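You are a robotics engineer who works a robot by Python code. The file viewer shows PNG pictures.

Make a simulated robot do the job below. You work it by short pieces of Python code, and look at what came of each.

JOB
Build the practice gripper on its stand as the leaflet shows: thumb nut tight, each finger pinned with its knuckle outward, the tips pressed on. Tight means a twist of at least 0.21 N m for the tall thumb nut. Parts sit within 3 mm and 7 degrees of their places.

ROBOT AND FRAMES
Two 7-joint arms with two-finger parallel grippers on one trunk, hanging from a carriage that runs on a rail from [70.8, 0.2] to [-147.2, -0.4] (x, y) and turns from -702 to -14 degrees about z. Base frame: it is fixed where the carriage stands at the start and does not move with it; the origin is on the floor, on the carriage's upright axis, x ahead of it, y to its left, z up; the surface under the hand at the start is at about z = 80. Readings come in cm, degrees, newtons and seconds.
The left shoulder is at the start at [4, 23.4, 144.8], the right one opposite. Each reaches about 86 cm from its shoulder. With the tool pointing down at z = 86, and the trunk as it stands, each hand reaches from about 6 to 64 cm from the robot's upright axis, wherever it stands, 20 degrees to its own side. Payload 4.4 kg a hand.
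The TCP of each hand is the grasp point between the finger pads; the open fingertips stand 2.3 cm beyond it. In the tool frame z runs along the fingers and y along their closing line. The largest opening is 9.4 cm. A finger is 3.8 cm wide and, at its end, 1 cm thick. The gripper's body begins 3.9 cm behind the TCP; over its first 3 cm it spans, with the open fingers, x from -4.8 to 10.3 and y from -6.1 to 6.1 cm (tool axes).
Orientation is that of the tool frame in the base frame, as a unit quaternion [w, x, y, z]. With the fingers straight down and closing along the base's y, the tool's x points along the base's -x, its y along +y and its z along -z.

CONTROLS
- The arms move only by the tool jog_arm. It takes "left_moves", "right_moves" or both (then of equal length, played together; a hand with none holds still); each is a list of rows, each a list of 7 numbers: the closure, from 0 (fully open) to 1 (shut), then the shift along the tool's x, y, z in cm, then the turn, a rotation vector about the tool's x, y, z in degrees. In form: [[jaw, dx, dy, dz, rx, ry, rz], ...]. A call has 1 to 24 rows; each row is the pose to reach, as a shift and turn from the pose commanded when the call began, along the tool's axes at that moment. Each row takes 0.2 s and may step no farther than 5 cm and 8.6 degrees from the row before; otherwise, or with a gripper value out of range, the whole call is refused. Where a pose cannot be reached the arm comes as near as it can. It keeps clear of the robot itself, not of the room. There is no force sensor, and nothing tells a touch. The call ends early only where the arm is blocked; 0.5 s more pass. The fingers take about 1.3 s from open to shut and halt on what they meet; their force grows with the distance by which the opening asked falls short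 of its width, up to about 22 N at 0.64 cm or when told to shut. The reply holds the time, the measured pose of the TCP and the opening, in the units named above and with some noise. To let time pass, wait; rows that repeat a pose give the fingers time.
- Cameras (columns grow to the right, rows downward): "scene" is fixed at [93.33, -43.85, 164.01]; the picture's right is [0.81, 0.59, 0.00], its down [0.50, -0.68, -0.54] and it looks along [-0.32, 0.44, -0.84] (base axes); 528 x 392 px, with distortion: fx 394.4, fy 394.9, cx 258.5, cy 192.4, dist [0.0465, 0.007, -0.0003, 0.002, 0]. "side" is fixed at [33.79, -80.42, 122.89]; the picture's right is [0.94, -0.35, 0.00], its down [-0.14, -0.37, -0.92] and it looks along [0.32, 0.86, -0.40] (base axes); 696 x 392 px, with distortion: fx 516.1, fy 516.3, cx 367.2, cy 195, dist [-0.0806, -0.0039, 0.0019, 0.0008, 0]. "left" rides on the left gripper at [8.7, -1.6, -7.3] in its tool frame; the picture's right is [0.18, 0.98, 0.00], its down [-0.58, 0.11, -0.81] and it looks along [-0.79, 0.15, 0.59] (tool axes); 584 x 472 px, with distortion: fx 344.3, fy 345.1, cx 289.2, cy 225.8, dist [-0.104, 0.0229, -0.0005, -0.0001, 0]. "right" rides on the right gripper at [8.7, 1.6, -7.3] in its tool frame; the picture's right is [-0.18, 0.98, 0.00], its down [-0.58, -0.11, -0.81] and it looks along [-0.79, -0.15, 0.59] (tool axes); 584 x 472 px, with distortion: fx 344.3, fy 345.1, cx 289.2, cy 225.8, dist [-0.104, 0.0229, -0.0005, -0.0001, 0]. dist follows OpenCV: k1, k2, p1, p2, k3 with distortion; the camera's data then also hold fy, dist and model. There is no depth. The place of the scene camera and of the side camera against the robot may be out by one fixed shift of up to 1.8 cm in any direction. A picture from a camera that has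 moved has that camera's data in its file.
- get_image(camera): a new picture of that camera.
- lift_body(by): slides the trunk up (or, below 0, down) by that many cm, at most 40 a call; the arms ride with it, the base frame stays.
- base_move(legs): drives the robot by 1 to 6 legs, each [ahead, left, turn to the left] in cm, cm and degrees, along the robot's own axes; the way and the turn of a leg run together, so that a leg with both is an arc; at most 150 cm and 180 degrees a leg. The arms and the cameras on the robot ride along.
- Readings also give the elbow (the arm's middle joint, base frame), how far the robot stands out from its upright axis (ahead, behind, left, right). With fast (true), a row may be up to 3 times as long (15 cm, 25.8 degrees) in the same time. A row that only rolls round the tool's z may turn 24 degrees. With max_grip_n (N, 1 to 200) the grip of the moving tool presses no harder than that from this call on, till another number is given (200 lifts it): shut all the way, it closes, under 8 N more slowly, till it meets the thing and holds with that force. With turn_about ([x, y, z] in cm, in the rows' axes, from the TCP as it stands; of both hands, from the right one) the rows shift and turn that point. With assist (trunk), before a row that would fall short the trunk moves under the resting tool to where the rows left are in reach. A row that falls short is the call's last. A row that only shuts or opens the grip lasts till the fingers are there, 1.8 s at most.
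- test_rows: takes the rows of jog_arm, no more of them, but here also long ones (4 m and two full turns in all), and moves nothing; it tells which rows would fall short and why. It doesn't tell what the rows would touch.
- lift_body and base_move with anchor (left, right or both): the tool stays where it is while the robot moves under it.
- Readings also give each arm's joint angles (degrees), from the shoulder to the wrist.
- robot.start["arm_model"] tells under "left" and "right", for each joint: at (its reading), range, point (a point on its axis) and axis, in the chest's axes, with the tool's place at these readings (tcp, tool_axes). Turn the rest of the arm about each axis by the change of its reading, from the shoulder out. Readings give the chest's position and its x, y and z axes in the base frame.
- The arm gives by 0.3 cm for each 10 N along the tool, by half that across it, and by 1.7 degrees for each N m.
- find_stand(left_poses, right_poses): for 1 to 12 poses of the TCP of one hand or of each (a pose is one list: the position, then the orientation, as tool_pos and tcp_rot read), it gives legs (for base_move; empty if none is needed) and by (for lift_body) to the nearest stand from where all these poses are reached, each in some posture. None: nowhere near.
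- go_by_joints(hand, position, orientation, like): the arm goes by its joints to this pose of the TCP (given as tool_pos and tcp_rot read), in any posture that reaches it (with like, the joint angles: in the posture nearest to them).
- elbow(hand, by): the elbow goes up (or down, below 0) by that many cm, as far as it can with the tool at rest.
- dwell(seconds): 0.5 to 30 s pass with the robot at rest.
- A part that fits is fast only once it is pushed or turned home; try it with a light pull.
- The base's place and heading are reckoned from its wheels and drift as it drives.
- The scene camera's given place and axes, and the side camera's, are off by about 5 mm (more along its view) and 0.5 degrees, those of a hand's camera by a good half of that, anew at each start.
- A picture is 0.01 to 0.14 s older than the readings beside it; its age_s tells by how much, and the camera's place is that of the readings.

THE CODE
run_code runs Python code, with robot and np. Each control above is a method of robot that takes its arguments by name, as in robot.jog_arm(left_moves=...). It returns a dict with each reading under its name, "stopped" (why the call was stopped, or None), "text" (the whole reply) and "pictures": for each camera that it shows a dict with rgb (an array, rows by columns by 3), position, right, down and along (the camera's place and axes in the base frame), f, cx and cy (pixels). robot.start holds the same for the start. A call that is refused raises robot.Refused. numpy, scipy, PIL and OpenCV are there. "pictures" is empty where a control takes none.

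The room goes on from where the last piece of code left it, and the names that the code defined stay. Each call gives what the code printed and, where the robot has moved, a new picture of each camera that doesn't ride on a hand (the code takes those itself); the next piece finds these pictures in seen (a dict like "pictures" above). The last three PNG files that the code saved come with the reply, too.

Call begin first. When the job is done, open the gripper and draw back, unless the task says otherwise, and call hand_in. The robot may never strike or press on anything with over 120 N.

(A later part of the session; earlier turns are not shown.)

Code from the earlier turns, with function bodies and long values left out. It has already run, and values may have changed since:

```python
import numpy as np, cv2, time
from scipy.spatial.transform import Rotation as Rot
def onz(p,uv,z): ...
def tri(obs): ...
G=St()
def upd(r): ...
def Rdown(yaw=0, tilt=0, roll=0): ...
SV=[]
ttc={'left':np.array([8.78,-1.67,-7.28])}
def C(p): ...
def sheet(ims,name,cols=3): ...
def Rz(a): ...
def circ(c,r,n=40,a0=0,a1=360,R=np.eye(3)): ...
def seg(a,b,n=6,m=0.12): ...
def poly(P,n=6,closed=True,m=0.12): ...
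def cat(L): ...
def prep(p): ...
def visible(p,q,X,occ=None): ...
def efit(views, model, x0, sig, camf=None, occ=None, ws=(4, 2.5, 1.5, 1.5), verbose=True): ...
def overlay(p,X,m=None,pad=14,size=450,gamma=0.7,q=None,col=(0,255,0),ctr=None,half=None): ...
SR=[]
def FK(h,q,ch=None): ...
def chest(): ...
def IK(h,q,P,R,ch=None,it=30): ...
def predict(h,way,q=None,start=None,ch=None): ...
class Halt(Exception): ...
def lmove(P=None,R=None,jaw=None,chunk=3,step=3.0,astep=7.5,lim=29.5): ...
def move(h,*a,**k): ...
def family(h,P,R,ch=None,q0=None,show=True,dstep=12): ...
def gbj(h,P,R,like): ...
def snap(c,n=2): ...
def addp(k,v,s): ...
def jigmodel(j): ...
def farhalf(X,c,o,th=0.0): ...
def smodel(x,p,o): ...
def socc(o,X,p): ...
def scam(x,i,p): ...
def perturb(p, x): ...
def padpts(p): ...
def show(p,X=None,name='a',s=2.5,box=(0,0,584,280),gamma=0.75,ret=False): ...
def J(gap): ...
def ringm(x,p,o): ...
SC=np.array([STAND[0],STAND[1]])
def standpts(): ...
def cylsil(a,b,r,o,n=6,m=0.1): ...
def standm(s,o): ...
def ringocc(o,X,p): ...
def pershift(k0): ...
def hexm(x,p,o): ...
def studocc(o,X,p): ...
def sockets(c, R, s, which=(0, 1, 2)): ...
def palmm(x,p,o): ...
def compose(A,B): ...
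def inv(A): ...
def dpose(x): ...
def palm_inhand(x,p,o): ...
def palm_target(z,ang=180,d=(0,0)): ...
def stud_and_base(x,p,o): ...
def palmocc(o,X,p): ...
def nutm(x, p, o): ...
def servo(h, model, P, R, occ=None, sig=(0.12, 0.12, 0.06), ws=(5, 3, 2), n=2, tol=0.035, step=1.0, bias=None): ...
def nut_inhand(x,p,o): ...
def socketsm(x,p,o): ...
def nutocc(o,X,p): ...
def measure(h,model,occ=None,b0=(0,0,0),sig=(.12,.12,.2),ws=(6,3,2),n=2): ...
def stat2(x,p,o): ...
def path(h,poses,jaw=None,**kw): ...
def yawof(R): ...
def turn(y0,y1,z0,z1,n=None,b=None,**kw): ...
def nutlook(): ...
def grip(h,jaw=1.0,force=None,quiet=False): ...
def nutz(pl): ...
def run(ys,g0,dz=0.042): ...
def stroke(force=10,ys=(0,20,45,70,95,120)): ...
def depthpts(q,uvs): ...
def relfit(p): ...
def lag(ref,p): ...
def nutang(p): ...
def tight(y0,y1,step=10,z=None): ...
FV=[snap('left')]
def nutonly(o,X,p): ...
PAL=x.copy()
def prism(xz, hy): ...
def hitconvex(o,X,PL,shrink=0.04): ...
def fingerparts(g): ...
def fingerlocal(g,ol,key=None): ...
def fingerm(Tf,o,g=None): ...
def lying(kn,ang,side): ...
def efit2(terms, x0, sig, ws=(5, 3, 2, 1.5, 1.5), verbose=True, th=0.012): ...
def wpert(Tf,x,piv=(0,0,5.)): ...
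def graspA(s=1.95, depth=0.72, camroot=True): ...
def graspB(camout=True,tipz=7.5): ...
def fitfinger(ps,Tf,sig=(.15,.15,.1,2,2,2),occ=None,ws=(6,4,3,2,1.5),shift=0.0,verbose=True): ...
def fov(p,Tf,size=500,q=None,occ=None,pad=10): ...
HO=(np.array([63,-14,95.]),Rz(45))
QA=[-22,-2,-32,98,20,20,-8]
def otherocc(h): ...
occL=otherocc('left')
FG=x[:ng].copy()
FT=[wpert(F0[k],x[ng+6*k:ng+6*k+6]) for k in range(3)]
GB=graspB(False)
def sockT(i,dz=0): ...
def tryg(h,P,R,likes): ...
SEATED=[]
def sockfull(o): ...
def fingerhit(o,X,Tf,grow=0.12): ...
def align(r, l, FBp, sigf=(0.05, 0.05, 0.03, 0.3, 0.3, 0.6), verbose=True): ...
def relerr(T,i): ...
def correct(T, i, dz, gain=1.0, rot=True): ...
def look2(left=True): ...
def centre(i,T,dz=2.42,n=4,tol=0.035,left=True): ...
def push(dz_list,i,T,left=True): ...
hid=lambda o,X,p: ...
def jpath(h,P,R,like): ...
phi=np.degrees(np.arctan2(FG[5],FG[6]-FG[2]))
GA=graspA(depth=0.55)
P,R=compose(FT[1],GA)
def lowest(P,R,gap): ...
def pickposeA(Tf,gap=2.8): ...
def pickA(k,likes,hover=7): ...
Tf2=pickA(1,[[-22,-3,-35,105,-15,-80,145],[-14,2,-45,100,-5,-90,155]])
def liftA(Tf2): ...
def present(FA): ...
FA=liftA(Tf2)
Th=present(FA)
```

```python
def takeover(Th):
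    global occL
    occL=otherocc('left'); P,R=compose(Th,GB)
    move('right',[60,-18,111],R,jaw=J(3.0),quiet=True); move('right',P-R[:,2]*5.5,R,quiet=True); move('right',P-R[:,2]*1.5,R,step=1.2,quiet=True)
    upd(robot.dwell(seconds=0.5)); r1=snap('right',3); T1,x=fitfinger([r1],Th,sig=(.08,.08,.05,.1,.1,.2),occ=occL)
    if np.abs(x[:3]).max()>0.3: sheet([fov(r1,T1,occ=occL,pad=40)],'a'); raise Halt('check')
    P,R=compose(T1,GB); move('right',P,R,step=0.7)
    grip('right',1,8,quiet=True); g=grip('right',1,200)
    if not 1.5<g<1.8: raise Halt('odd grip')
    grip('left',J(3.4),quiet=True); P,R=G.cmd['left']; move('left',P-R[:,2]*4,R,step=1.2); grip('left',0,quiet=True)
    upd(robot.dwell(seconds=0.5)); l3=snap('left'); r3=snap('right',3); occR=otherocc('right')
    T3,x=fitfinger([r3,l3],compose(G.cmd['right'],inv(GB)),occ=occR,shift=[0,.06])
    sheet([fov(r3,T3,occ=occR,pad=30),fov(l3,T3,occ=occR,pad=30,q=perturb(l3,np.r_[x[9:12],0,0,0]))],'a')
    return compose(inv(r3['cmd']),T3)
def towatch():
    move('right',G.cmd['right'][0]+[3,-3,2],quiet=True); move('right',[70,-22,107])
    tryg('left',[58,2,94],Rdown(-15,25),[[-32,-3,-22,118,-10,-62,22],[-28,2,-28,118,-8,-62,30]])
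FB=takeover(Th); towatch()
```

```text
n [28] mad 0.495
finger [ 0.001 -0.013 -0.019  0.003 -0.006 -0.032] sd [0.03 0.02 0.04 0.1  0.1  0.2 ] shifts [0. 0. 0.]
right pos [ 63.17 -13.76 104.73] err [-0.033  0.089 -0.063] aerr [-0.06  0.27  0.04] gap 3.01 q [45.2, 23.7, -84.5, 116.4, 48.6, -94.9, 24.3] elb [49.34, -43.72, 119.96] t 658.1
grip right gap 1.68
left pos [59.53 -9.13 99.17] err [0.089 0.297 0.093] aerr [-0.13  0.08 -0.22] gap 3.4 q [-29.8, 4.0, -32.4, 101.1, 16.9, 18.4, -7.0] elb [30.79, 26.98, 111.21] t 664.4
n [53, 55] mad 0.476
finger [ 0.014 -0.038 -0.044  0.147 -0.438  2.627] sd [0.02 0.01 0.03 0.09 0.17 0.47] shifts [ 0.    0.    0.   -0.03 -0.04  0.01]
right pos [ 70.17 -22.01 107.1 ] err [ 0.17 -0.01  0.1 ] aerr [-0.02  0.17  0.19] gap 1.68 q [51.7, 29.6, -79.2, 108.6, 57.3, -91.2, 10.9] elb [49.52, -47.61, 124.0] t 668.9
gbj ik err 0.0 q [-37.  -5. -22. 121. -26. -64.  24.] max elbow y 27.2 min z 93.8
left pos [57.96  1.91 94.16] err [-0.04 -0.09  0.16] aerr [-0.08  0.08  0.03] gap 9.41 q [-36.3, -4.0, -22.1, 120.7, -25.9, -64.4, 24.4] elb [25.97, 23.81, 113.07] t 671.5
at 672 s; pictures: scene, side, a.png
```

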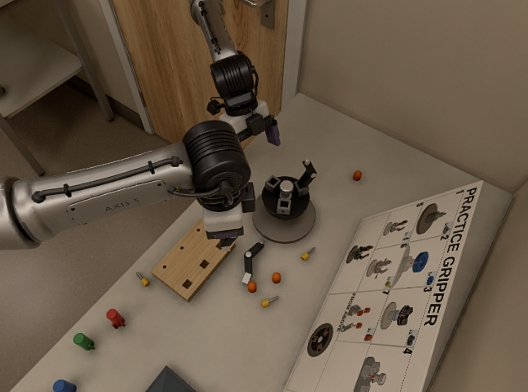

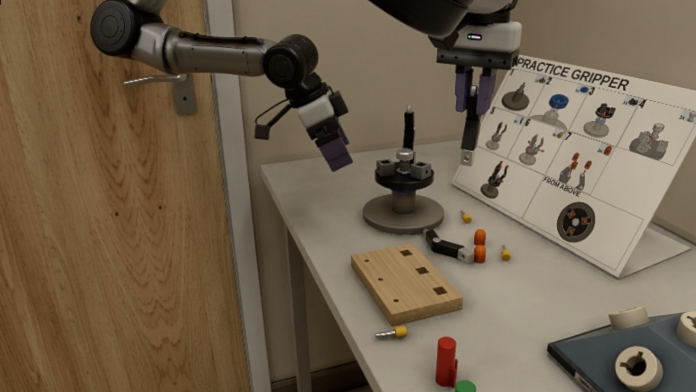

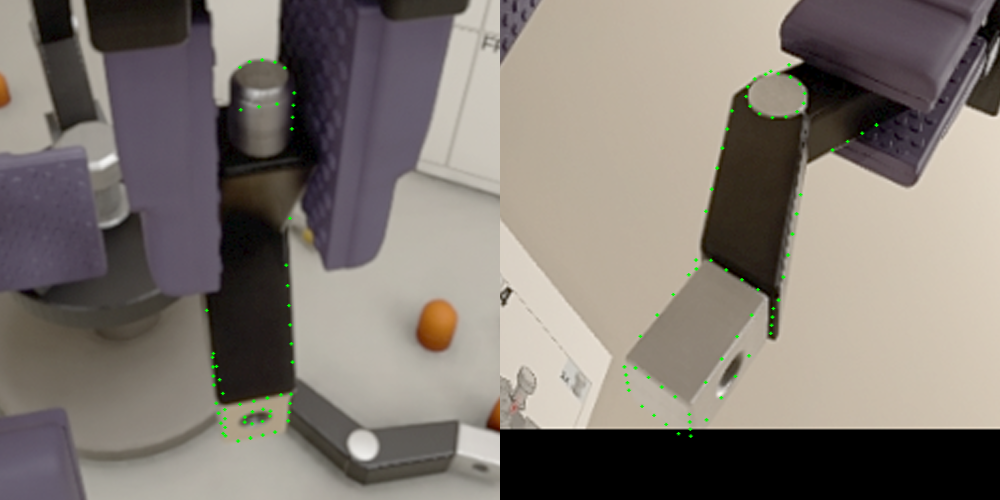

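```python
def squared(FB,yaw=0.6):
    E=compose(GB,FB); rv=Rot.from_matrix(E[1]).as_rotvec(degrees=True); print('in hand',E[0],rv)
    return compose(inv(GB),wpert(E,np.r_[0,0,0,0,0,yaw-rv[2]],(0.4,0,3)))
FB=squared(FB)
P,R=compose(sockT(1,7.0),inv(FB)); print(P,yawof(R))
move('right',[71,-16,P[2]+1],Rdown(-10)); move('right',[72,-12,P[2]+1],R); move('right',P,R)
P,R=compose(sockT(1,2.8),inv(FB)); move('right',P,R,step=1.2)
r,l=look2(); T,x,ims=align(r,l,FB); relerr(T,1)
T,ims2,E=centre(1,T); sheet(ims2,'a',2)
```

```text
in hand [ 0.015 -0.054 -0.043] [-0.19  -0.36   2.636]
[ 71.422  -5.358 105.687] -63.36533458370714
right pos [ 71.07 -15.91 106.62] err [ 0.07   0.09  -0.067] aerr [-0.01 -0.11  0.13] gap 1.68 q [43.6, 19.4, -71.6, 105.8, 47.8, -100.0, 64.9] elb [50.5, -41.09, 119.16] t 673.6
right pos [ 72.08 -12.05 106.63] err [ 0.08  -0.05  -0.057] aerr [ 0.13  0.22 -0.07] gap 1.68 q [38.8, 11.6, -66.3, 102.0, 41.9, -105.1, 115.7] elb [50.92, -36.22, 116.45] t 675.7
right pos [ 71.53  -5.43 105.85] err [ 0.108 -0.072  0.163] aerr [-0.03  0.19  0.02] gap 1.68 q [37.8, 3.8, -70.2, 97.5, 38.5, -104.8, 119.8] elb [52.06, -31.36, 116.04] t 676.7
right pos [ 71.51  -5.44 101.31] err [ 0.088 -0.082 -0.177] aerr [0.13 0.22 0.02] gap 1.68 q [35.5, 4.0, -71.8, 92.5, 35.8, -99.1, 117.4] elb [50.81, -30.92, 115.07] t 677.9
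n [25, 49, 103, 31] mad 0.255
hand [ 0.06  0.02 -0.1   0.01 -0.03  0.02] inhand [-0.02  0.01  0.01  0.39 -0.13 -0.42] left [-0.04  0.02 -0.03 -0.09  0.04 -0.03]
root in socket frame [-0.044  0.1    2.705] turn [ 0.33  0.28 -0.4 ]
root in socket frame [0.031 0.109 2.463] turn [-0.04 -0.06 -0.08]
root in socket frame [-0.016 -0.04   2.436] turn [-0.06 -0.04 -0.09]
root in socket frame [-0.006 -0.037  2.437] turn [-0.09 -0.   -0.04]
root in socket frame [-0.016  0.067  2.425] turn [-0.01 -0.03 -0.08]
at 682 s; pictures: scene, side, a.png
```

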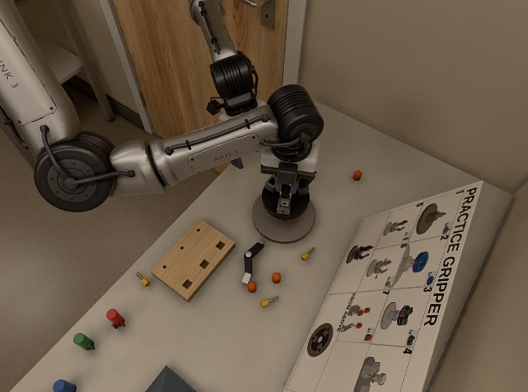

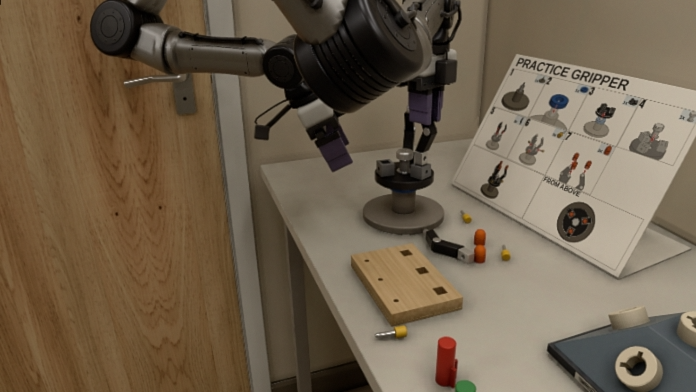

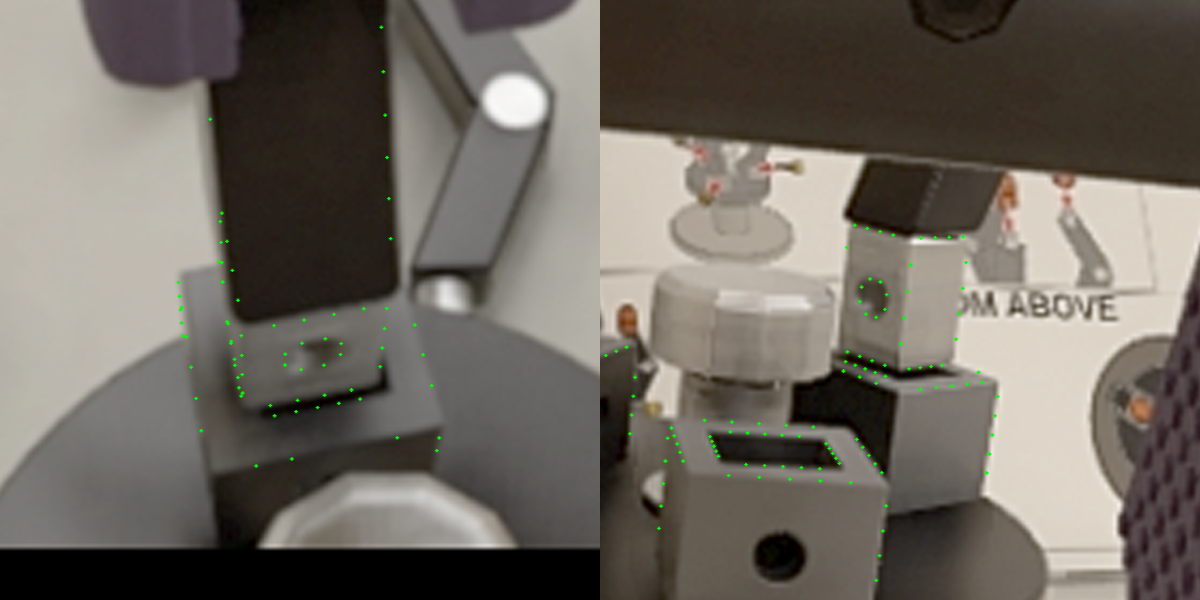

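```python
def centre(i,T,dz=2.42,n=5,tol=0.035,left=True,gain=0.7):
    for k in range(n):
        P,R=correct(T,i,dz,rot=False); P0=G.cmd['right'][0]; P=np.r_[P0[:2]+(P-P0)[:2]*gain,P[2]]
        if k==0 and abs(P0[2]-P[2])>0.2: P,R=correct(T,i,dz,rot=True)
        path('right',[(P+[0,0,0.9],R),(P+[0,0,0.9],R),(P+[0,0,0.45],R),(P,R)])
        r,l=look2(left); T,x,ims=align(r,l,FB,verbose=False); E=relerr(T,i)
        if np.abs(E[0][:2]).max()<tol: break
    return T,ims,E
T,ims,E=centre(1,T)
if np.abs(E[0][:2]).max()<0.045:
    T,ims,E=push([2.0,1.4,0.7,0.3],1,T)
    if E[0][2]<0.4: T,ims,E=push([0.0],1,T)
sheet(ims,'a',2)
```

```text
root in socket frame [ 0.024 -0.037  2.374] turn [-0.03 -0.    0.  ]
root in socket frame [0.042 0.037 2.468] turn [-0.11 -0.01  0.05]
root in socket frame [-0.037 -0.049  2.39 ] turn [ 0.02 -0.04  0.01]
root in socket frame [ 0.015 -0.03   2.473] turn [-0.03  0.    0.04]
root in socket frame [ 0.018 -0.014  1.986] turn [-0.05 -0.17  0.11]
   asked 2.0 hand dz -0.02 inhand [-0.02  0.    0.01  0.21 -0.16 -0.3 ]
root in socket frame [0.023 0.048 1.387] turn [-0.02 -0.22  0.09]
   asked 1.4 hand dz -0.01 inhand [-0.02  0.    0.    0.15 -0.19 -0.3 ]
root in socket frame [0.044 0.009 0.701] turn [-0.52 -0.12  0.33]
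   asked 0.7 hand dz 0.00 inhand [ 0.04 -0.01  0.01  0.02  0.3  -0.09]
root in socket frame [ 0.024 -0.051  0.327] turn [-0.41 -0.3   0.29]
   asked 0.3 hand dz 0.03 inhand [-0.04 -0.02  0.01 -0.09  0.1  -0.13]
root in socket frame [ 0.044 -0.04   0.14 ] turn [-0.45 -0.32  0.27]
   asked 0.0 hand dz 0.16 inhand [-0.04 -0.01  0.02 -0.12  0.13 -0.14]
at 695 s; pictures: scene, side, a.png
```

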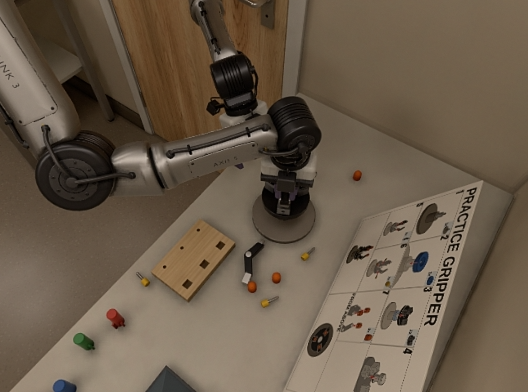

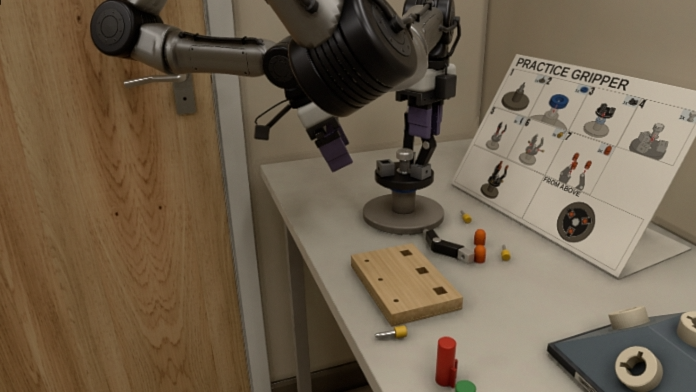

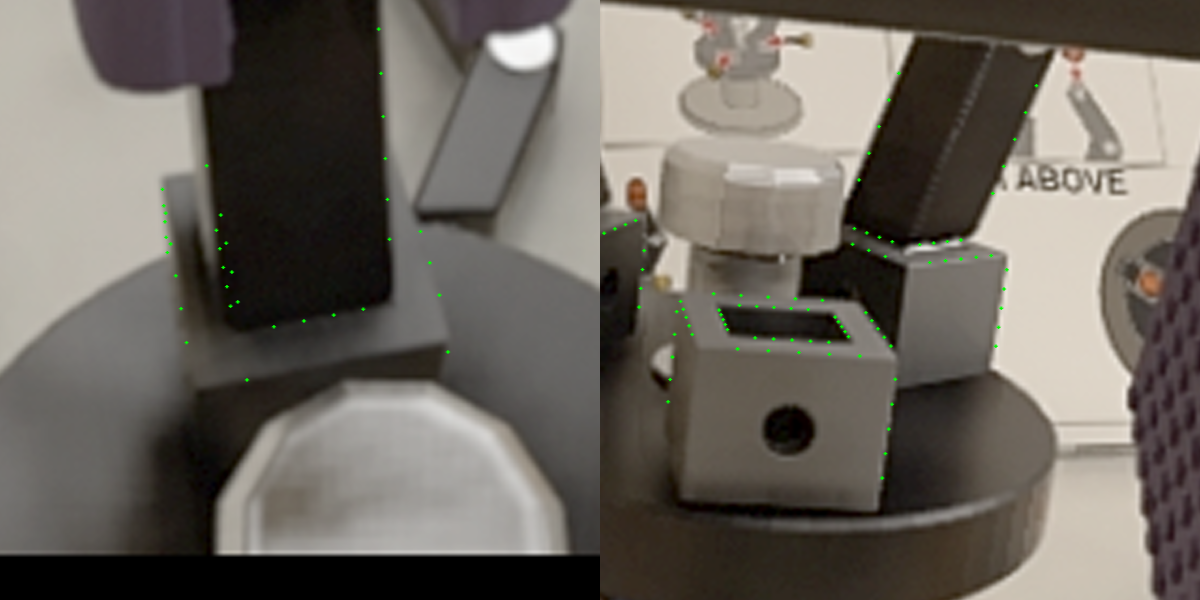

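```python
def release(i):
    move('right',G.cmd['right'][0]+[0,0,0.12],quiet=True)
    grip('right',J(3.0)); move('right',G.cmd['right'][0]+[0,0,7.5],step=1.5)
    SEATED.append(wpert(sockT(i,0.15),np.r_[0,0,0,sockT(i)[1]@[0,2.0,0]],(0,0,1)))
release(1)
move('right',[68,-20,108],Rdown(-20)); move('right',[58,-42,108],Rdown(20))
P,R=pickposeA(FT[2]); print(P,yawof(R),R[:,2])
def segdist(a,b,X):
    d=b-a; t=np.clip((X-a)@d/(d@d),0,1); return np.linalg.norm(a+t[:,None]*d-X,axis=1).min()
def asmpts():
    L=[]
    for i in range(3):
        T=sockT(i,0.15); L+=[T[0]+T[1]@np.array(v) for v in[(1.25,1.35,2.2),(1.25,-1.35,2.2),(2.6,.9,6.2),(2.6,-.9,6.2),(0.8,.8,9.7),(0.8,-.8,9.7),(-0.2,0,11.5)]]
    return np.array(L)
for q,el in family('left',P,R,show=False):
    pts=FK('left',q)[2]; print(q.round(0),el.round(1),'forearm dist',round(segdist(pts[4],pts[5],asmpts()[7:]),1))
```

```text
grip right gap 3.04
right pos [ 71.46  -5.39 106.29] err [ 0.123 -0.013  0.019] aerr [ 0.15 -0.12  0.2 ] gap 3.04 q [37.8, 3.7, -69.7, 98.4, 38.2, -106.0, 119.5] elb [52.08, -31.02, 115.83] t 698.2
right pos [ 68.12 -19.85 108.08] err [0.12 0.15 0.08] aerr [ 0.23 -0.04  0.19] gap 3.04 q [44.6, 27.5, -72.4, 113.9, 51.2, -99.2, 76.3] elb [47.92, -45.47, 120.83] t 699.9
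right pos [ 58.12 -42.1  107.92] err [ 0.12 -0.1  -0.08] aerr [ 0.27 -0.19 -0.08] gap 3.04 q [44.1, 65.1, -73.3, 121.7, 60.8, -78.1, 16.7] elb [30.92, -58.65, 132.06] t 702.2
[ 70.804 -17.231  82.724] 127.7281392427596 [-0.057 -0.007 -0.998]
[  62.  -11. -146.   55.   97.  -34. -137.] [ 71.9   1.8 125.6] forearm dist 9.3
[  60.   -8. -138.   55.   89.  -38. -137.] [ 72.1   3.4 124.4] forearm dist 8.7
[  57.   -5. -131.   55.   82.  -43. -137.] [ 72.    4.9 123.1] forearm dist 8.1
[  54.   -3. -123.   55.   75.  -47. -138.] [ 71.6   6.4 121.6] forearm dist 7.3
[  51.   -1. -115.   55.   68.  -51. -140.] [ 70.9   7.7 120.2] forearm dist 6.5
[  47.    0. -107.   55.   62.  -55. -142.] [ 70.    8.8 118.7] forearm dist 5.7
[  43.    1.  -99.   55.   56.  -59. -145.] [ 68.8   9.8 117.3] forearm dist 5.0
[  39.    1.  -91.   55.   49.  -62. -148.] [ 67.4  10.5 115.9] forearm dist 4.3
[  35.    1.  -82.   55.   43.  -66. -152.] [ 65.8  10.9 114.6] forearm dist 3.8
[  32.    0.  -74.   55.   37.  -68. -155.] [ 64.1  11.1 113.5] forearm dist 3.6
[  28.   -1.  -66.   55.   30.  -71. -159.] [ 62.2  11.  112.5] forearm dist 3.8
[  25.   -3.  -58.   55.   24.  -73. -164.] [ 60.3  10.7 111.7] forearm dist 4.3
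[  21.   -5.  -50.   55.   17.  -74. -168.] [ 58.4  10.1 111.1] forearm dist 4.9
at 702 s; pictures: scene, side
```

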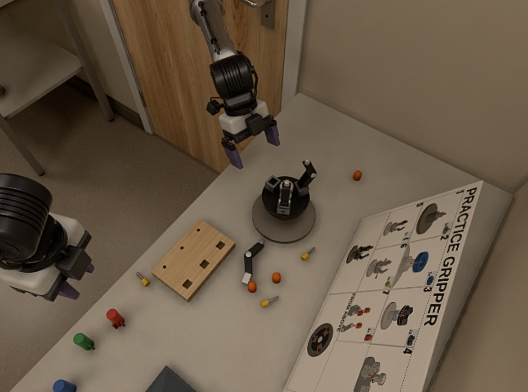

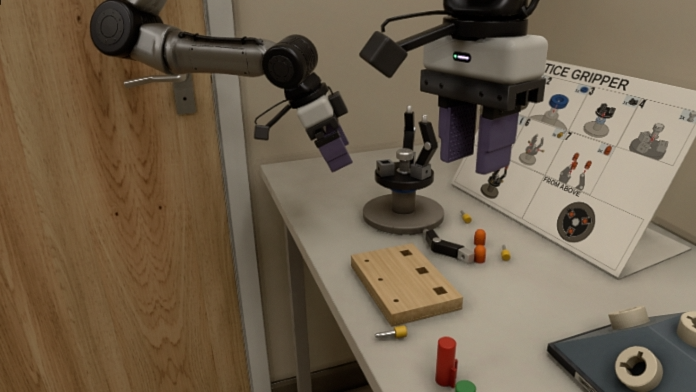

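```python
def revsil(prof,ol,n=3):
    # silhouette of a solid of revolution about local z; prof: list of (r,z)
    L=[]; az=np.arctan2(ol[1],ol[0]); D=np.hypot(ol[0],ol[1])
    M=[]
    for (r0,z0),(r1,z1) in zip(prof[:-1],prof[1:]):
        dl=np.hypot(r1-r0,z1-z0); nr,nz=(z1-z0)/dl,-(r1-r0)/dl
        c=(nr*r0-nz*(ol[2]-z0))/(nr*D+1e-9); ok=abs(c)<0.98; a=np.arccos(np.clip(c,-1,1))
        for s in(1,-1):
            e=np.array([np.cos(az+s*a),np.sin(az+s*a),0]); L.append(seg(e*r0+[0,0,z0],e*r1+[0,0,z1],n,0.2)); M.append(np.full(n,ok))
    X,Tn=cat(L); return X,Tn,np.concatenate(M)
TG=np.array([0.98,2.0,0.95])  # radius, straight height, dome height
def tiplocal(ol,g):
    r,h,d=g; a=revsil([(r,0),(r,h)],ol,8)
    b=circ([0,0,0],r,20); mb=~farhalf(b[0],[0,0],ol,-0.25) if ol[2]>0 else farhalf(b[0],[0,0],ol,0.25)
    S=np.array([1,1,r/d]); c=np.array([0,0,h]); v=(ol-c)*S; D=np.linalg.norm(v); v=v/D; e1=np.cross([0,0,1.],v); e1/=np.linalg.norm(e1); e2=np.cross(v,e1)
    s=circ(v*r*r/D,r*np.sqrt(1-(r/D)**2),12,10,170,np.stack([e1,e2,v],1)); s=(s[0]/S+c,s[1]/S)
    X,Tn=cat([a[:2],b,s]); return X,Tn,np.r_[a[2],mb,np.ones(12,bool)]
def tipm(Tf,o,g=None):
    P,R=Tf; X,Tn,m=tiplocal(R.T@(o-P),TG if g is None else g); return P+X@R.T,Tn@R.T,m
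def UVp(p,x,y,s=2.5): u=T_(x,y,s); return (C(p),(u[0]-.3,u[1]-.3))
def T_(x,y,s=2.5): return (584-x/s-0.5,280-y/s-0.5)
tA=tri([UVp(SV[0],238,322),UVp(SV[3],835,188),UVp(SV[4],1386,578)])[0]; tC=tri([UVp(SV[1],959,218),UVp(SV[7],662,223)])[0]
tB=onz(*UVp(SV[7],790,268),81.5); print(tA,tB,tC)
TP=np.array([tA[:2],tB[:2],tC[:2]])
use=[(0,SV[0]),(0,SV[3]),(0,SV[4]),(0,SV[11]),(0,FV[1]),(1,SV[6]),(1,SV[7]),(1,SV[14]),(1,SV[15]),(1,SR[1+3]),(2,SV[7]),(2,SV[8]),(2,SV[10]),(2,SV[14]),(2,SV[15])]
k3occ=lambda o,X,p: fingerhit(o,X,FT[2])
terms=[(p,(lambda x,o,k=k:tipm((np.r_[x[3+2*k:5+2*k],80.05],np.eye(3)),o,x[:3])),(lambda x,p=p,i=i:perturb(p,np.r_[x[9+3*i:12+3*i],0,0,0])),list(range(9))+list(range(9+3*i,12+3*i)),k3occ) for i,(k,p) in enumerate(use)]
x,sd=efit2(terms,np.r_[TG,TP.ravel(),np.zeros(3*len(use))],np.r_[.1,.3,.2,[.3]*6,[.04]*(3*len(use))],ws=(7,5,3,2,1.5)); print(x[:9],sd[:9]); TG=x[:3].copy(); TP=x[3:9].reshape(3,2).copy()
print('tip B in K3 frame',compose(inv(FT[2]),(np.r_[TP[1],81],np.eye(3)))[0])
ims=[]
for i in (2,4,5,8,11):
    p,model,cam,_,_=terms[i]; q=cam(x); X,Tn,m=model(x,q['position']); ims.append(overlay(p,X,m,q=q,size=330,pad=8))
sheet(ims,'a',5); upd(robot.dwell(seconds=0.5))
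```

```text
[78.372 18.456 80.924] [ 74.113 -20.625  81.5  ] [ 77.118 -15.911  81.172]
n [37, 36, 37, 36, 28, 21, 29, 26, 24, 25, 36, 36, 32, 37, 37] mad 0.107
[  0.926   1.543   1.085  78.302  18.311  74.187 -20.59   77.186 -15.893] [0.004 0.052 0.069 0.021 0.026 0.025 0.023 0.024 0.022]
tip B in K3 frame [-1.688  0.201 -0.108]
at 703 s; pictures: scene, side, a.png
```

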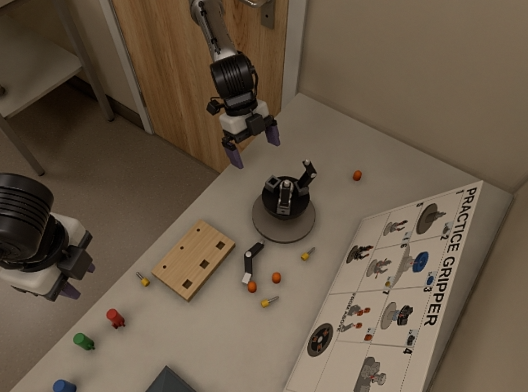

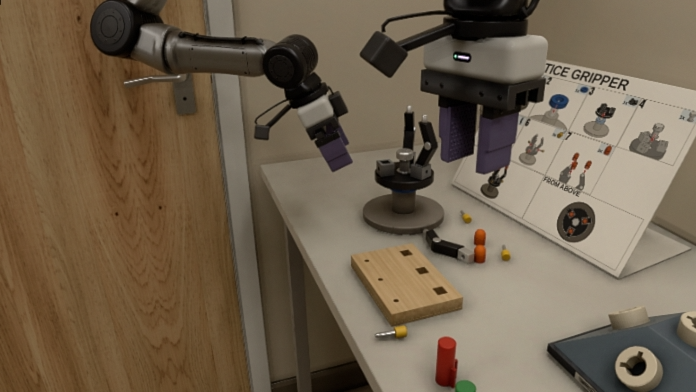

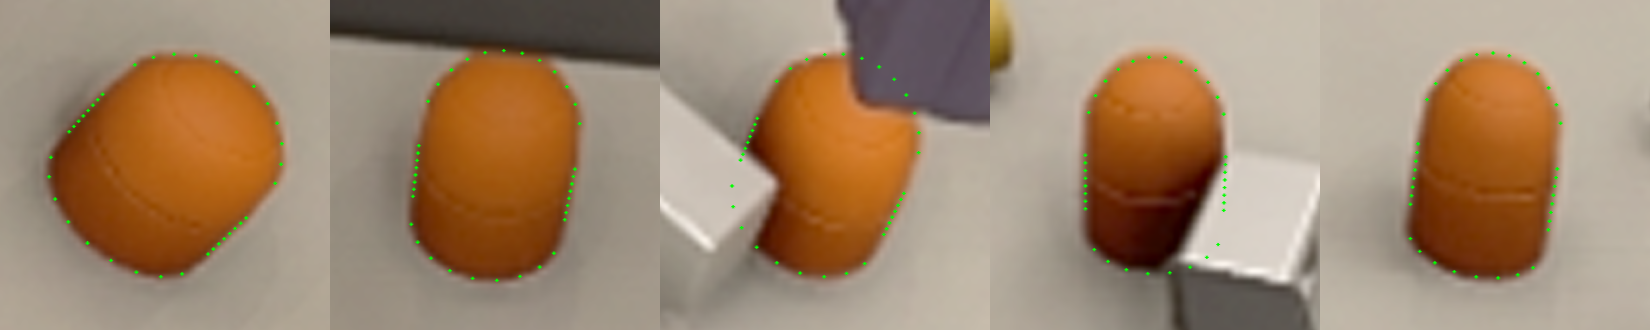

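```python
P,R=pickposeA(FT[2])
move('right',[64,-28,100],Rdown(90),jaw=J(2.9)); move('right',P-R[:,2]*8,R); move('right',P-R[:,2]*3.5,R,step=1.5); upd(robot.dwell(seconds=0.5))
p0=snap('right',3); Tf,x=fitfinger([p0],FT[2],sig=(.15,.15,.03,.3,.3,1))
out=Tf[1]@np.array([np.cos(np.radians(phi)),0,-np.sin(np.radians(phi))]); out[2]=0
P,R=pickposeA(Tf); move('right',P+out*0.1,R,step=1.0); upd(robot.dwell(seconds=0.5))
p1=snap('right',3); Tf2,x=fitfinger([p1],Tf,sig=(.1,.1,.03,.3,.3,1))
sheet([fov(p0,Tf,pad=40),fov(p1,Tf2,pad=40)],'a')
```

```text
right pos [ 64.12 -28.09  99.93] err [ 0.12 -0.09 -0.07] aerr [0.08 0.24 0.16] gap 2.96 q [49.5, 40.8, -89.4, 111.1, 51.7, -77.9, -36.1] elb [43.78, -52.06, 124.85] t 705.1
right pos [ 71.32 -17.11  90.64] err [ 0.058  0.069 -0.071] aerr [-0.22 -0.05 -0.12] gap 2.96 q [50.4, 15.8, -98.5, 80.9, 55.3, -70.1, -73.1] elb [53.46, -39.79, 120.98] t 706.7
right pos [ 71.04 -17.26  86.31] err [ 0.036 -0.052  0.092] aerr [-0.01 -0.16 -0.23] gap 2.96 q [46.9, 13.2, -99.2, 72.5, 53.9, -65.1, -76.3] elb [52.9, -37.87, 118.98] t 707.7
n [61] mad 0.357
finger [-0.107  0.12   0.014  0.177  0.099  0.049] sd [0.01 0.02 0.02 0.24 0.26 0.15] shifts [0. 0. 0.]
right pos [ 70.7  -17.21  82.8 ] err [ 0.078 -0.032  0.065] aerr [-0.18  0.    0.08] gap 2.96 q [44.0, 10.7, -99.4, 65.0, 53.8, -61.0, -79.9] elb [52.31, -35.83, 117.77] t 709.4
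n [65] mad 0.335
finger [ 0.003 -0.037 -0.001  0.209  0.123 -0.33 ] sd [0.01 0.02 0.02 0.21 0.24 0.14] shifts [0. 0. 0.]
at 710 s; pictures: scene, side, a.png
```

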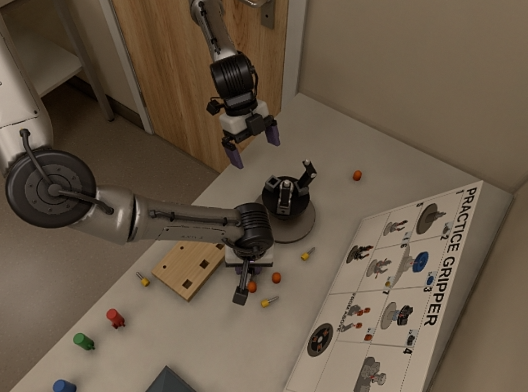

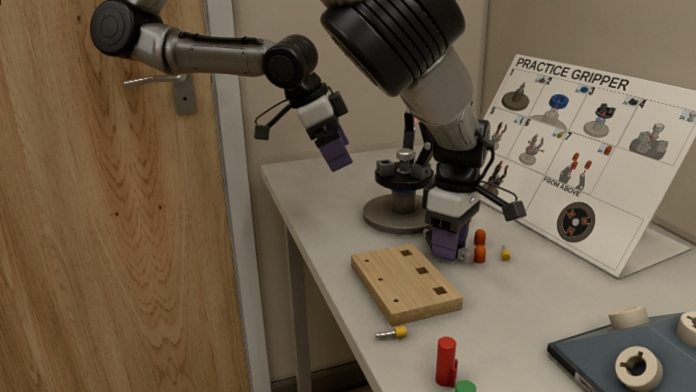

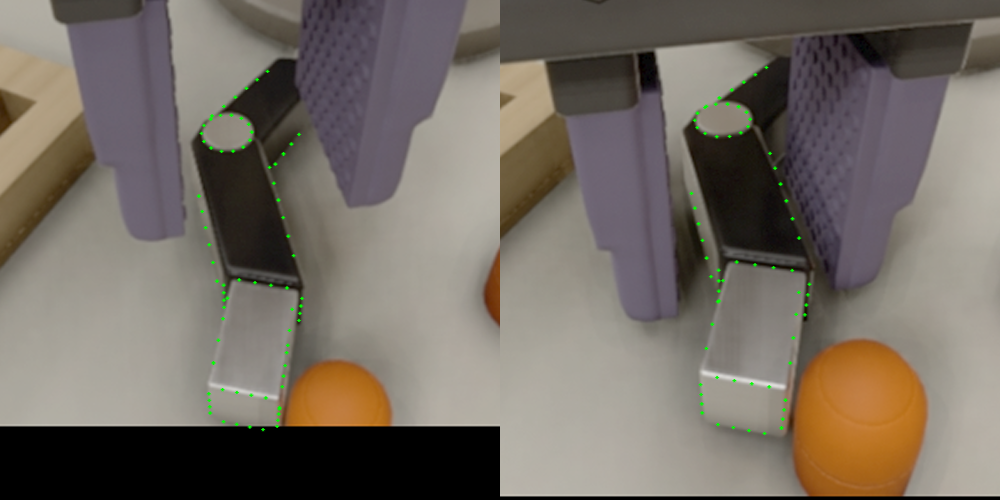

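```python
tryg('left',[60,14,98],Rdown(80),[[-30,-5,0,128,-3,-96,95],[-30,0,-5,128,0,-96,100]])
Tg=G.cmd['right']; grip('right',1,6,quiet=True); g=grip('right',1,200)
move('right',Tg[0]+[-0.35,-0.1,0.25],step=0.2); move('right',Tg[0]+[-0.6,-0.2,5.5],step=1.0)
D=(np.zeros(3),Rz(97-yawof(Tg[1]))); Pd=np.array([54.5,-8.5,Tg[0][2]]); Rd=D[1]@Tg[1]
move('right',[60,-16,88.3],Rz(-15)@Tg[1]); move('right',Pd+[0,0,5.5],Rd); move('right',Pd+[0,0,1],step=1.5); move('right',Pd+[0,0,0.03],step=0.4)
grip('right',J(3.0)); move('right',Pd+[0,0,4],step=1.2); upd(robot.dwell(seconds=0.5))
p0=snap('right',3); T0=compose((Pd,Rd),compose(inv(Tg),Tf2)); FT[2],x=fitfinger([p0],T0,sig=(.2,.2,.03,.5,.5,2))
move('right',Pd+[0,-3,12]); move('right',[60,-34,106],Rdown(70))
sheet([fov(p0,FT[2],pad=40)],'a')
```

```text
gbj ik err 0.0 q [ -32.   -5.    1.  132.   -4. -100.   96.] max elbow y 24.1 min z 94.0
left pos [59.96 14.1  97.87] err [-0.04  0.1  -0.13] aerr [-0.1  -0.24  0.02] gap 9.41 q [-31.9, -7.8, 2.1, 132.3, -5.5, -99.6, 93.4] elb [28.4, 22.0, 111.54] t 712.0
grip right gap 1.77
right pos [ 70.42 -17.24  82.95] err [ 0.148  0.038 -0.035] aerr [-0.18  0.    0.08] gap 1.77 q [44.1, 11.3, -99.5, 66.4, 53.4, -61.4, -79.1] elb [52.27, -36.51, 117.4] t 716.0
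right pos [ 70.01 -17.35  88.25] err [-0.012  0.028  0.015] aerr [-0.19  0.   -0.08] gap 1.77 q [48.4, 15.9, -99.8, 78.9, 54.0, -67.2, -73.6] elb [52.75, -39.71, 119.99] t 717.6
right pos [ 60.05 -15.89  88.3 ] err [0.05 0.11 0.  ] aerr [ 0.17 -0.17 -0.24] gap 1.77 q [40.8, 23.6, -99.6, 96.1, 42.4, -71.2, -48.1] elb [47.23, -42.83, 117.57] t 718.9
right pos [54.52 -8.55 88.35] err [ 0.02  -0.05   0.115] aerr [-0.09 -0.32  0.17] gap 1.77 q [32.4, 18.5, -98.8, 99.9, 33.1, -77.7, -25.3] elb [44.25, -38.19, 113.65] t 720.1
right pos [54.46 -8.46 83.72] err [-0.04   0.04  -0.015] aerr [ 0.06 -0.15  0.33] gap 1.77 q [30.0, 16.6, -99.5, 90.9, 31.8, -71.3, -28.1] elb [43.61, -36.55, 112.68] t 721.2
right pos [54.67 -8.53 82.74] err [ 0.17  -0.03  -0.025] aerr [-0.1  -0.16  0.33] gap 1.77 q [29.5, 15.9, -99.6, 88.6, 31.7, -69.9, -28.7] elb [43.75, -36.34, 112.68] t 722.2
grip right gap 2.98
right pos [54.56 -8.51 86.67] err [ 0.06  -0.01  -0.065] aerr [-0.19 -0.24 -0.15] gap 2.98 q [31.2, 18.0, -98.5, 97.1, 32.4, -75.9, -26.2] elb [44.24, -38.19, 113.12] t 724.6
n [59] mad 0.39
finger [-0.072  0.065 -0.009  0.164 -0.236  0.321] sd [0.01 0.02 0.03 0.3  0.39 0.16] shifts [0. 0. 0.]
right pos [ 54.53 -11.47  94.77] err [0.03  0.03  0.035] aerr [-0.02 -0.23 -0.15] gap 2.98 q [36.6, 24.5, -96.8, 113.1, 36.9, -84.6, -23.1] elb [44.97, -42.46, 116.18] t 726.1
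right pos [ 60.2  -34.05 106.13] err [ 0.2  -0.05  0.13] aerr [ 0.23 -0.12  0.05] gap 2.98 q [46.4, 54.0, -79.4, 122.5, 55.2, -82.2, -21.8] elb [36.92, -56.38, 128.41] t 728.4
at 728 s; pictures: scene, side, a.png
```

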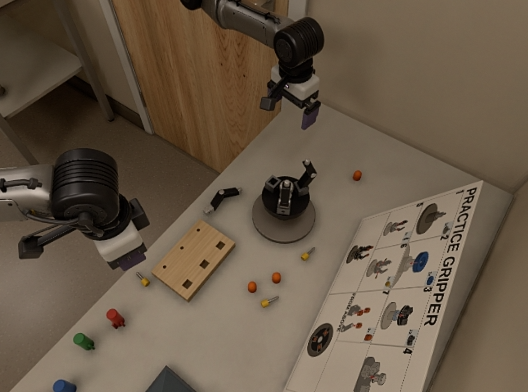

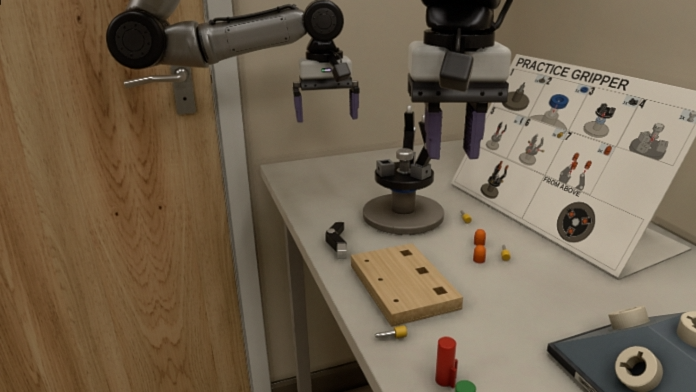

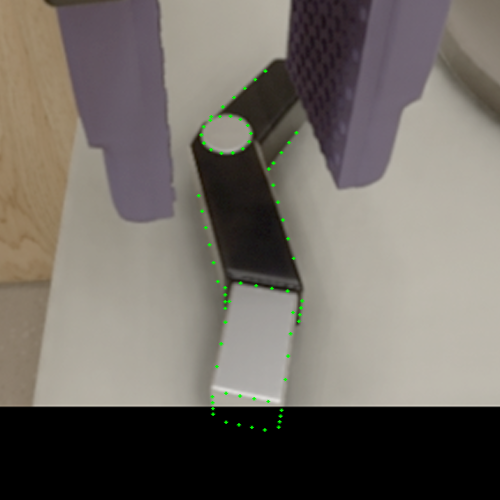

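```python
lmove([56,2,96],Rdown(90))
Tf2=pickA(2,[[-14,0,-42,100,-7,-92,155],[-11,3,-46,100,-4,-92,160]])
FA=liftA(Tf2)
lmove(G.cmd['left'][0]*[1,1,0]+[0,0,96]); lmove([57,-11,99],Rdown(35))
def handpts(gap=3):
    L=[]
    for y in np.linspace(-5.3,5.3,7):
        for x in(-2.3,0,2.3):
            for z in(-3.9,-6.5,-9.5): L.append([x,y,z])
    for y in(-2,0,2):
        for z in(-3.9,-6.9): L.append([-4.8,y,z])
    for s in(1,-1):
        for x in(-1.9,0,1.9):
            for z,t in((2.3,1.0),(1.1,1.0),(0,1.6),(-2,1.7),(-3.5,1.9)): L+=[[x,s*gap/2,z],[x,s*(gap/2+t),z]]
    for x in(7.2,8.7,10.3):
        for y in(-3.3,0,3.3):
            for z in(-5.8,-7.5,-9.5): L.append([x,y,z])
    return np.array(L)
def asmcloud(fingers=(0,1,2),tips=False):
    L=[circ([*PAL[:2],z],5.2,40)[0] for z in(87.4,89.05)]+[circ([*PAL[:2],92.8],1.5,12)[0],circ([*SC,81.4],7.5,50)[0]]
    for i in range(3):
        T=sockT(i,0.15); pts=[poly([np.array(v,float) for v in[(1.25,1.35,z),(1.25,-1.35,z),(-1.25,-1.35,z),(-1.25,1.35,z)]],4,m=0)[0] for z in(0.2,1.1,2.1)]
        if i in fingers:
            for y in(-.85,.85):
                pts.append(poly([np.array(v,float) for v in[(0.85,y,2.26),(2.55,y,6.2),(0.6,y,9.73),(-0.9,y,9.73),(0.6,y,6.2),(-0.85,y,2.26)]],8,m=0)[0])
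            pts.append(circ([-0.15,0,12.4 if tips else 11],0.9 if tips else .5,8)[0])
        L.append(T[0]+np.concatenate(pts)@T[1].T)
    return np.concatenate(L)
from scipy.spatial import cKDTree
P,R=compose(HO,GA); q,e,el=IK('left',QA,P,R,it=80); q0=np.array(G.last['left_joint angles']); tree=cKDTree(asmcloud((1,2)))
held=np.array([FA[0]+FA[1]@np.array(v) for v in[(0,0,0),(2.5,0,6.2),(-0.9,0,9.7),(-0.2,0,11)]])
for t in np.linspace(0,1,8):
    a,b,pts,_=FK('left',q0+(q-q0)*t); print(round(tree.query(a+held@b.T)[0].min(),1),round(tree.query(a+handpts(1.7)@b.T)[0].min(),1),end=' | ')
```

```text
left pos [56.    1.93 96.07] err [ 0.   -0.07  0.07] aerr [ 0.16 -0.    0.  ] gap 9.41 q [-29.7, -8.1, -20.4, 123.4, -17.1, -97.0, 122.5] elb [29.03, 20.08, 111.16] t 730.3
gbj ik err 0.0 q [-12.  -2. -41.  99.  -8. -95. 157.] max elbow y 20.2 min z 89.7
left pos [54.82 -8.76 89.69] err [-0.022 -0.051 -0.014] aerr [ 0.07 -0.13  0.16] gap 9.41 q [-13.5, -4.4, -38.3, 99.5, -10.7, -94.6, 154.1] elb [38.54, 18.19, 107.71] t 731.6
left pos [54.64 -8.51 86.23] err [-0.033  0.079  0.02 ] aerr [ 0.07 -0.13  0.16] gap 2.73 q [-13.2, -4.6, -37.3, 93.1, -10.5, -88.4, 154.3] elb [38.84, 18.1, 108.52] t 734.5
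n [59] mad 0.383
finger [ 0.159  0.022 -0.008 -0.064  0.012 -0.555] sd [0.01 0.02 0.02 0.23 0.27 0.17] shifts [0. 0. 0.]
left pos [54.64 -8.61 82.72] err [-0.016 -0.173  0.011] aerr [ 0.03 -0.06  0.07] gap 2.73 q [-11.8, -4.5, -37.2, 85.9, -9.6, -82.4, 154.8] elb [39.22, 17.77, 107.76] t 736.0
n [65] mad 0.434
finger [ 0.     0.025 -0.005 -0.163 -0.072 -0.214] sd [0.01 0.02 0.02 0.21 0.26 0.16] shifts [0. 0. 0.]
grip left gap 1.72
n [44] mad 0.374
finger [ 0.096 -0.036  0.069 -0.661 -0.126 -0.848] sd [0.02 0.02 0.03 0.3  0.52 0.29] shifts [0. 0. 0.]
left pos [54.56 -8.26 95.95] err [-0.091  0.144 -0.05 ] aerr [ 0.11 -0.06 -0.12] gap 1.72 q [-16.4, -7.2, -37.3, 110.8, -14.7, -104.3, 148.5] elb [36.05, 17.27, 108.77] t 743.3
left pos [ 57.12 -11.02  99.05] err [ 0.12 -0.02  0.05] aerr [-0.18  0.18  0.02] gap 1.72 q [-0.3, 2.4, -51.5, 111.6, 1.5, -109.4, 107.2] elb [47.25, 19.03, 107.6] t 746.4
8.3 10.5 | 11.5 11.0 | 13.9 11.3 | 15.7 11.3 | 16.0 10.6 | 14.6 9.6 | 12.3 7.9 | 9.2 5.8 |
at 746 s; pictures: scene, side, a.png
```

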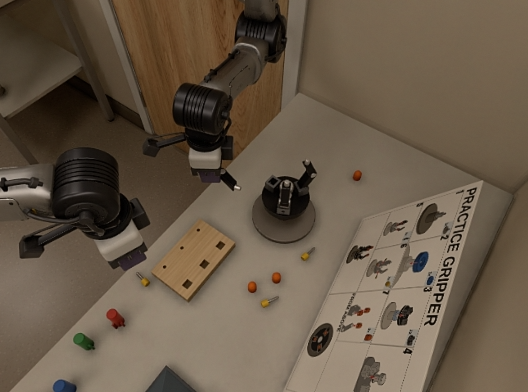

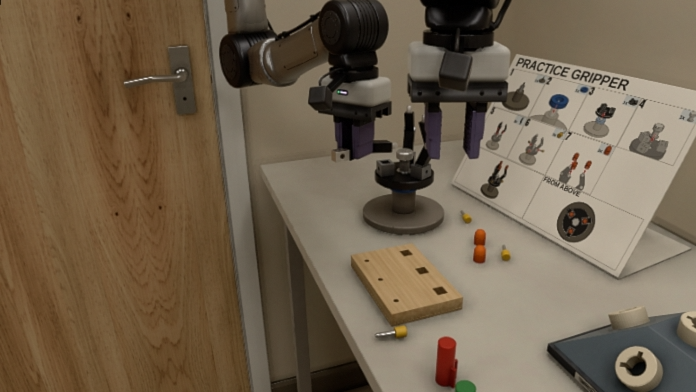

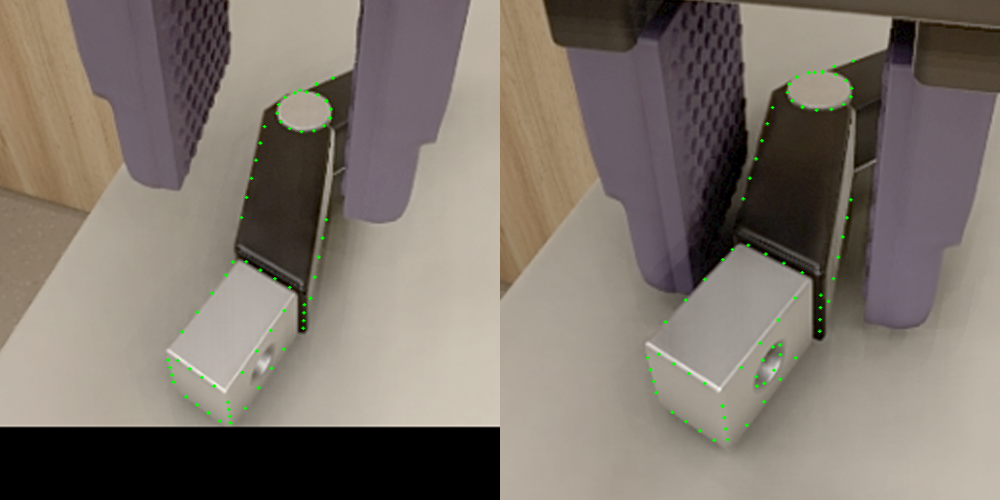

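```python
def present2(FA):
    P,R=compose(HO,GA); tryg('left',P,R,[QA,[-18,4,-40,98,30,20,-15]]); upd(robot.dwell(seconds=0.5)); pl=snap('left')
    move('right',[67,-24,109],Rdown(110,10),jaw=0,quiet=True); move('right',[67,-20,108.5],Rdown(125,12),quiet=True); upd(robot.dwell(seconds=0.5)); rc=snap('right',3)
    move('right',[60,-23,109],Rdown(75,5),quiet=True); move('right',[57,-21,107.5],Rdown(50,5),quiet=True); upd(robot.dwell(seconds=0.5)); rb=snap('right',3)
    occL=otherocc('left')
    Th,x=fitfinger([pl,rb,rc],compose(G.cmd['left'],FA),occ=occL,shift=[0.03,.04,.04])
    sheet([fov(p,Th,pad=25,occ=occL,size=350) for p in(pl,rb,rc)],'b'); 
    if np.abs(x[:3]).max()>0.35 or np.abs(x[3:6]).max()>4: raise Halt('check')
    return Th
Th=present2(FA); FB=takeover(Th)
move('right',G.cmd['right'][0]+[3,-3,2],quiet=True); move('right',[68,-22,107])
def jclear(h,P,R,like,tree,gap=None,n=12):
    q,e,el=IK(h,like,np.array(P,float),R,it=80); q0=np.array(G.last[h+'_joint angles']); gap=gap or G.last[h+'_finger_gap']; out=[];fa=[];zz=[];ey=[]
    for t in np.linspace(0,1,n):
        a,b,pts,_=FK(h,q0+(q-q0)*t); H=a+handpts(gap)@b.T; out.append(tree.query(H)[0].min()); zz.append(H[:,2].min()); ey.append(pts[3][1])
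        ln=np.r_[np.linspace(pts[3],pts[5],12),np.linspace(pts[5],a-9*b[:,2],4)]; fa.append(tree.query(ln)[0].min()-5.5)
    print('q',q.round(0),'err %.2f'%e,'elb',el.round(1),'hand clear %.1f'%min(out),'arm clear %.1f'%min(fa),'min z %.1f'%min(zz),'max elb y %.1f'%max(ey)); return q
jclear('left',[56,5,92],Rdown(-35,22),[-36,-1,-18,118,-12,-62,5],tree)
```

```text
gbj ik err 0.0 q [-25.   1. -32.  98.  19.  16.  -9.] max elbow y 24.4 min z 96.3
left pos [ 62.15 -12.35  99.  ] err [-0.119 -0.094 -0.077] aerr [0.07 0.06 0.12] gap 1.72 q [-25.3, 0.6, -31.8, 97.8, 17.2, 16.0, -7.7] elb [32.81, 24.19, 109.77] t 750.1
n [43, 46, 65] mad 0.359
finger [-0.022  0.028  0.048  0.066  0.439 -0.898] sd [0.03 0.02 0.02 0.13 0.13 0.42] shifts [ 0.    0.02  0.03  0.   -0.01 -0.02 -0.   -0.03 -0.05]
n [32] mad 0.526
finger [0.041 0.015 0.02  0.022 0.009 0.044] sd [0.03 0.02 0.04 0.1  0.1  0.19] shifts [0. 0. 0.]
right pos [ 63.32 -13.76 104.97] err [0.153 0.063 0.108] aerr [-0.06 -0.04  0.11] gap 3.01 q [45.6, 23.9, -85.0, 116.9, 48.2, -94.3, 24.9] elb [49.52, -43.62, 120.26] t 761.8
grip right gap 1.63
left pos [59.46 -9.36 99.03] err [ 0.019  0.067 -0.047] aerr [ 0.14  0.07 -0.15] gap 3.39 q [-30.0, 3.7, -32.3, 101.1, 16.8, 18.3, -7.4] elb [30.99, 27.11, 110.93] t 768.0
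n [51, 51] mad 0.499
finger [-0.052 -0.083 -0.093  0.178 -0.215  1.186] sd [0.02 0.02 0.03 0.1  0.17 0.5 ] shifts [ 0.    0.    0.   -0.03 -0.06 -0.  ]
right pos [ 68.24 -21.89 107.05] err [0.24 0.11 0.05] aerr [ 0.2  -0.06  0.22] gap 1.63 q [50.3, 31.6, -79.4, 112.6, 55.8, -91.0, 12.9] elb [48.64, -48.44, 123.74] t 772.1
q [-39.   2. -19. 121. -11. -61.   3.] err 0.00 elb [ 26.   28.4 113.8] hand clear 1.5 arm clear 8.3 min z 87.8 max elb y 28.4
at 772 s; pictures: scene, side, b.png, a.png
```

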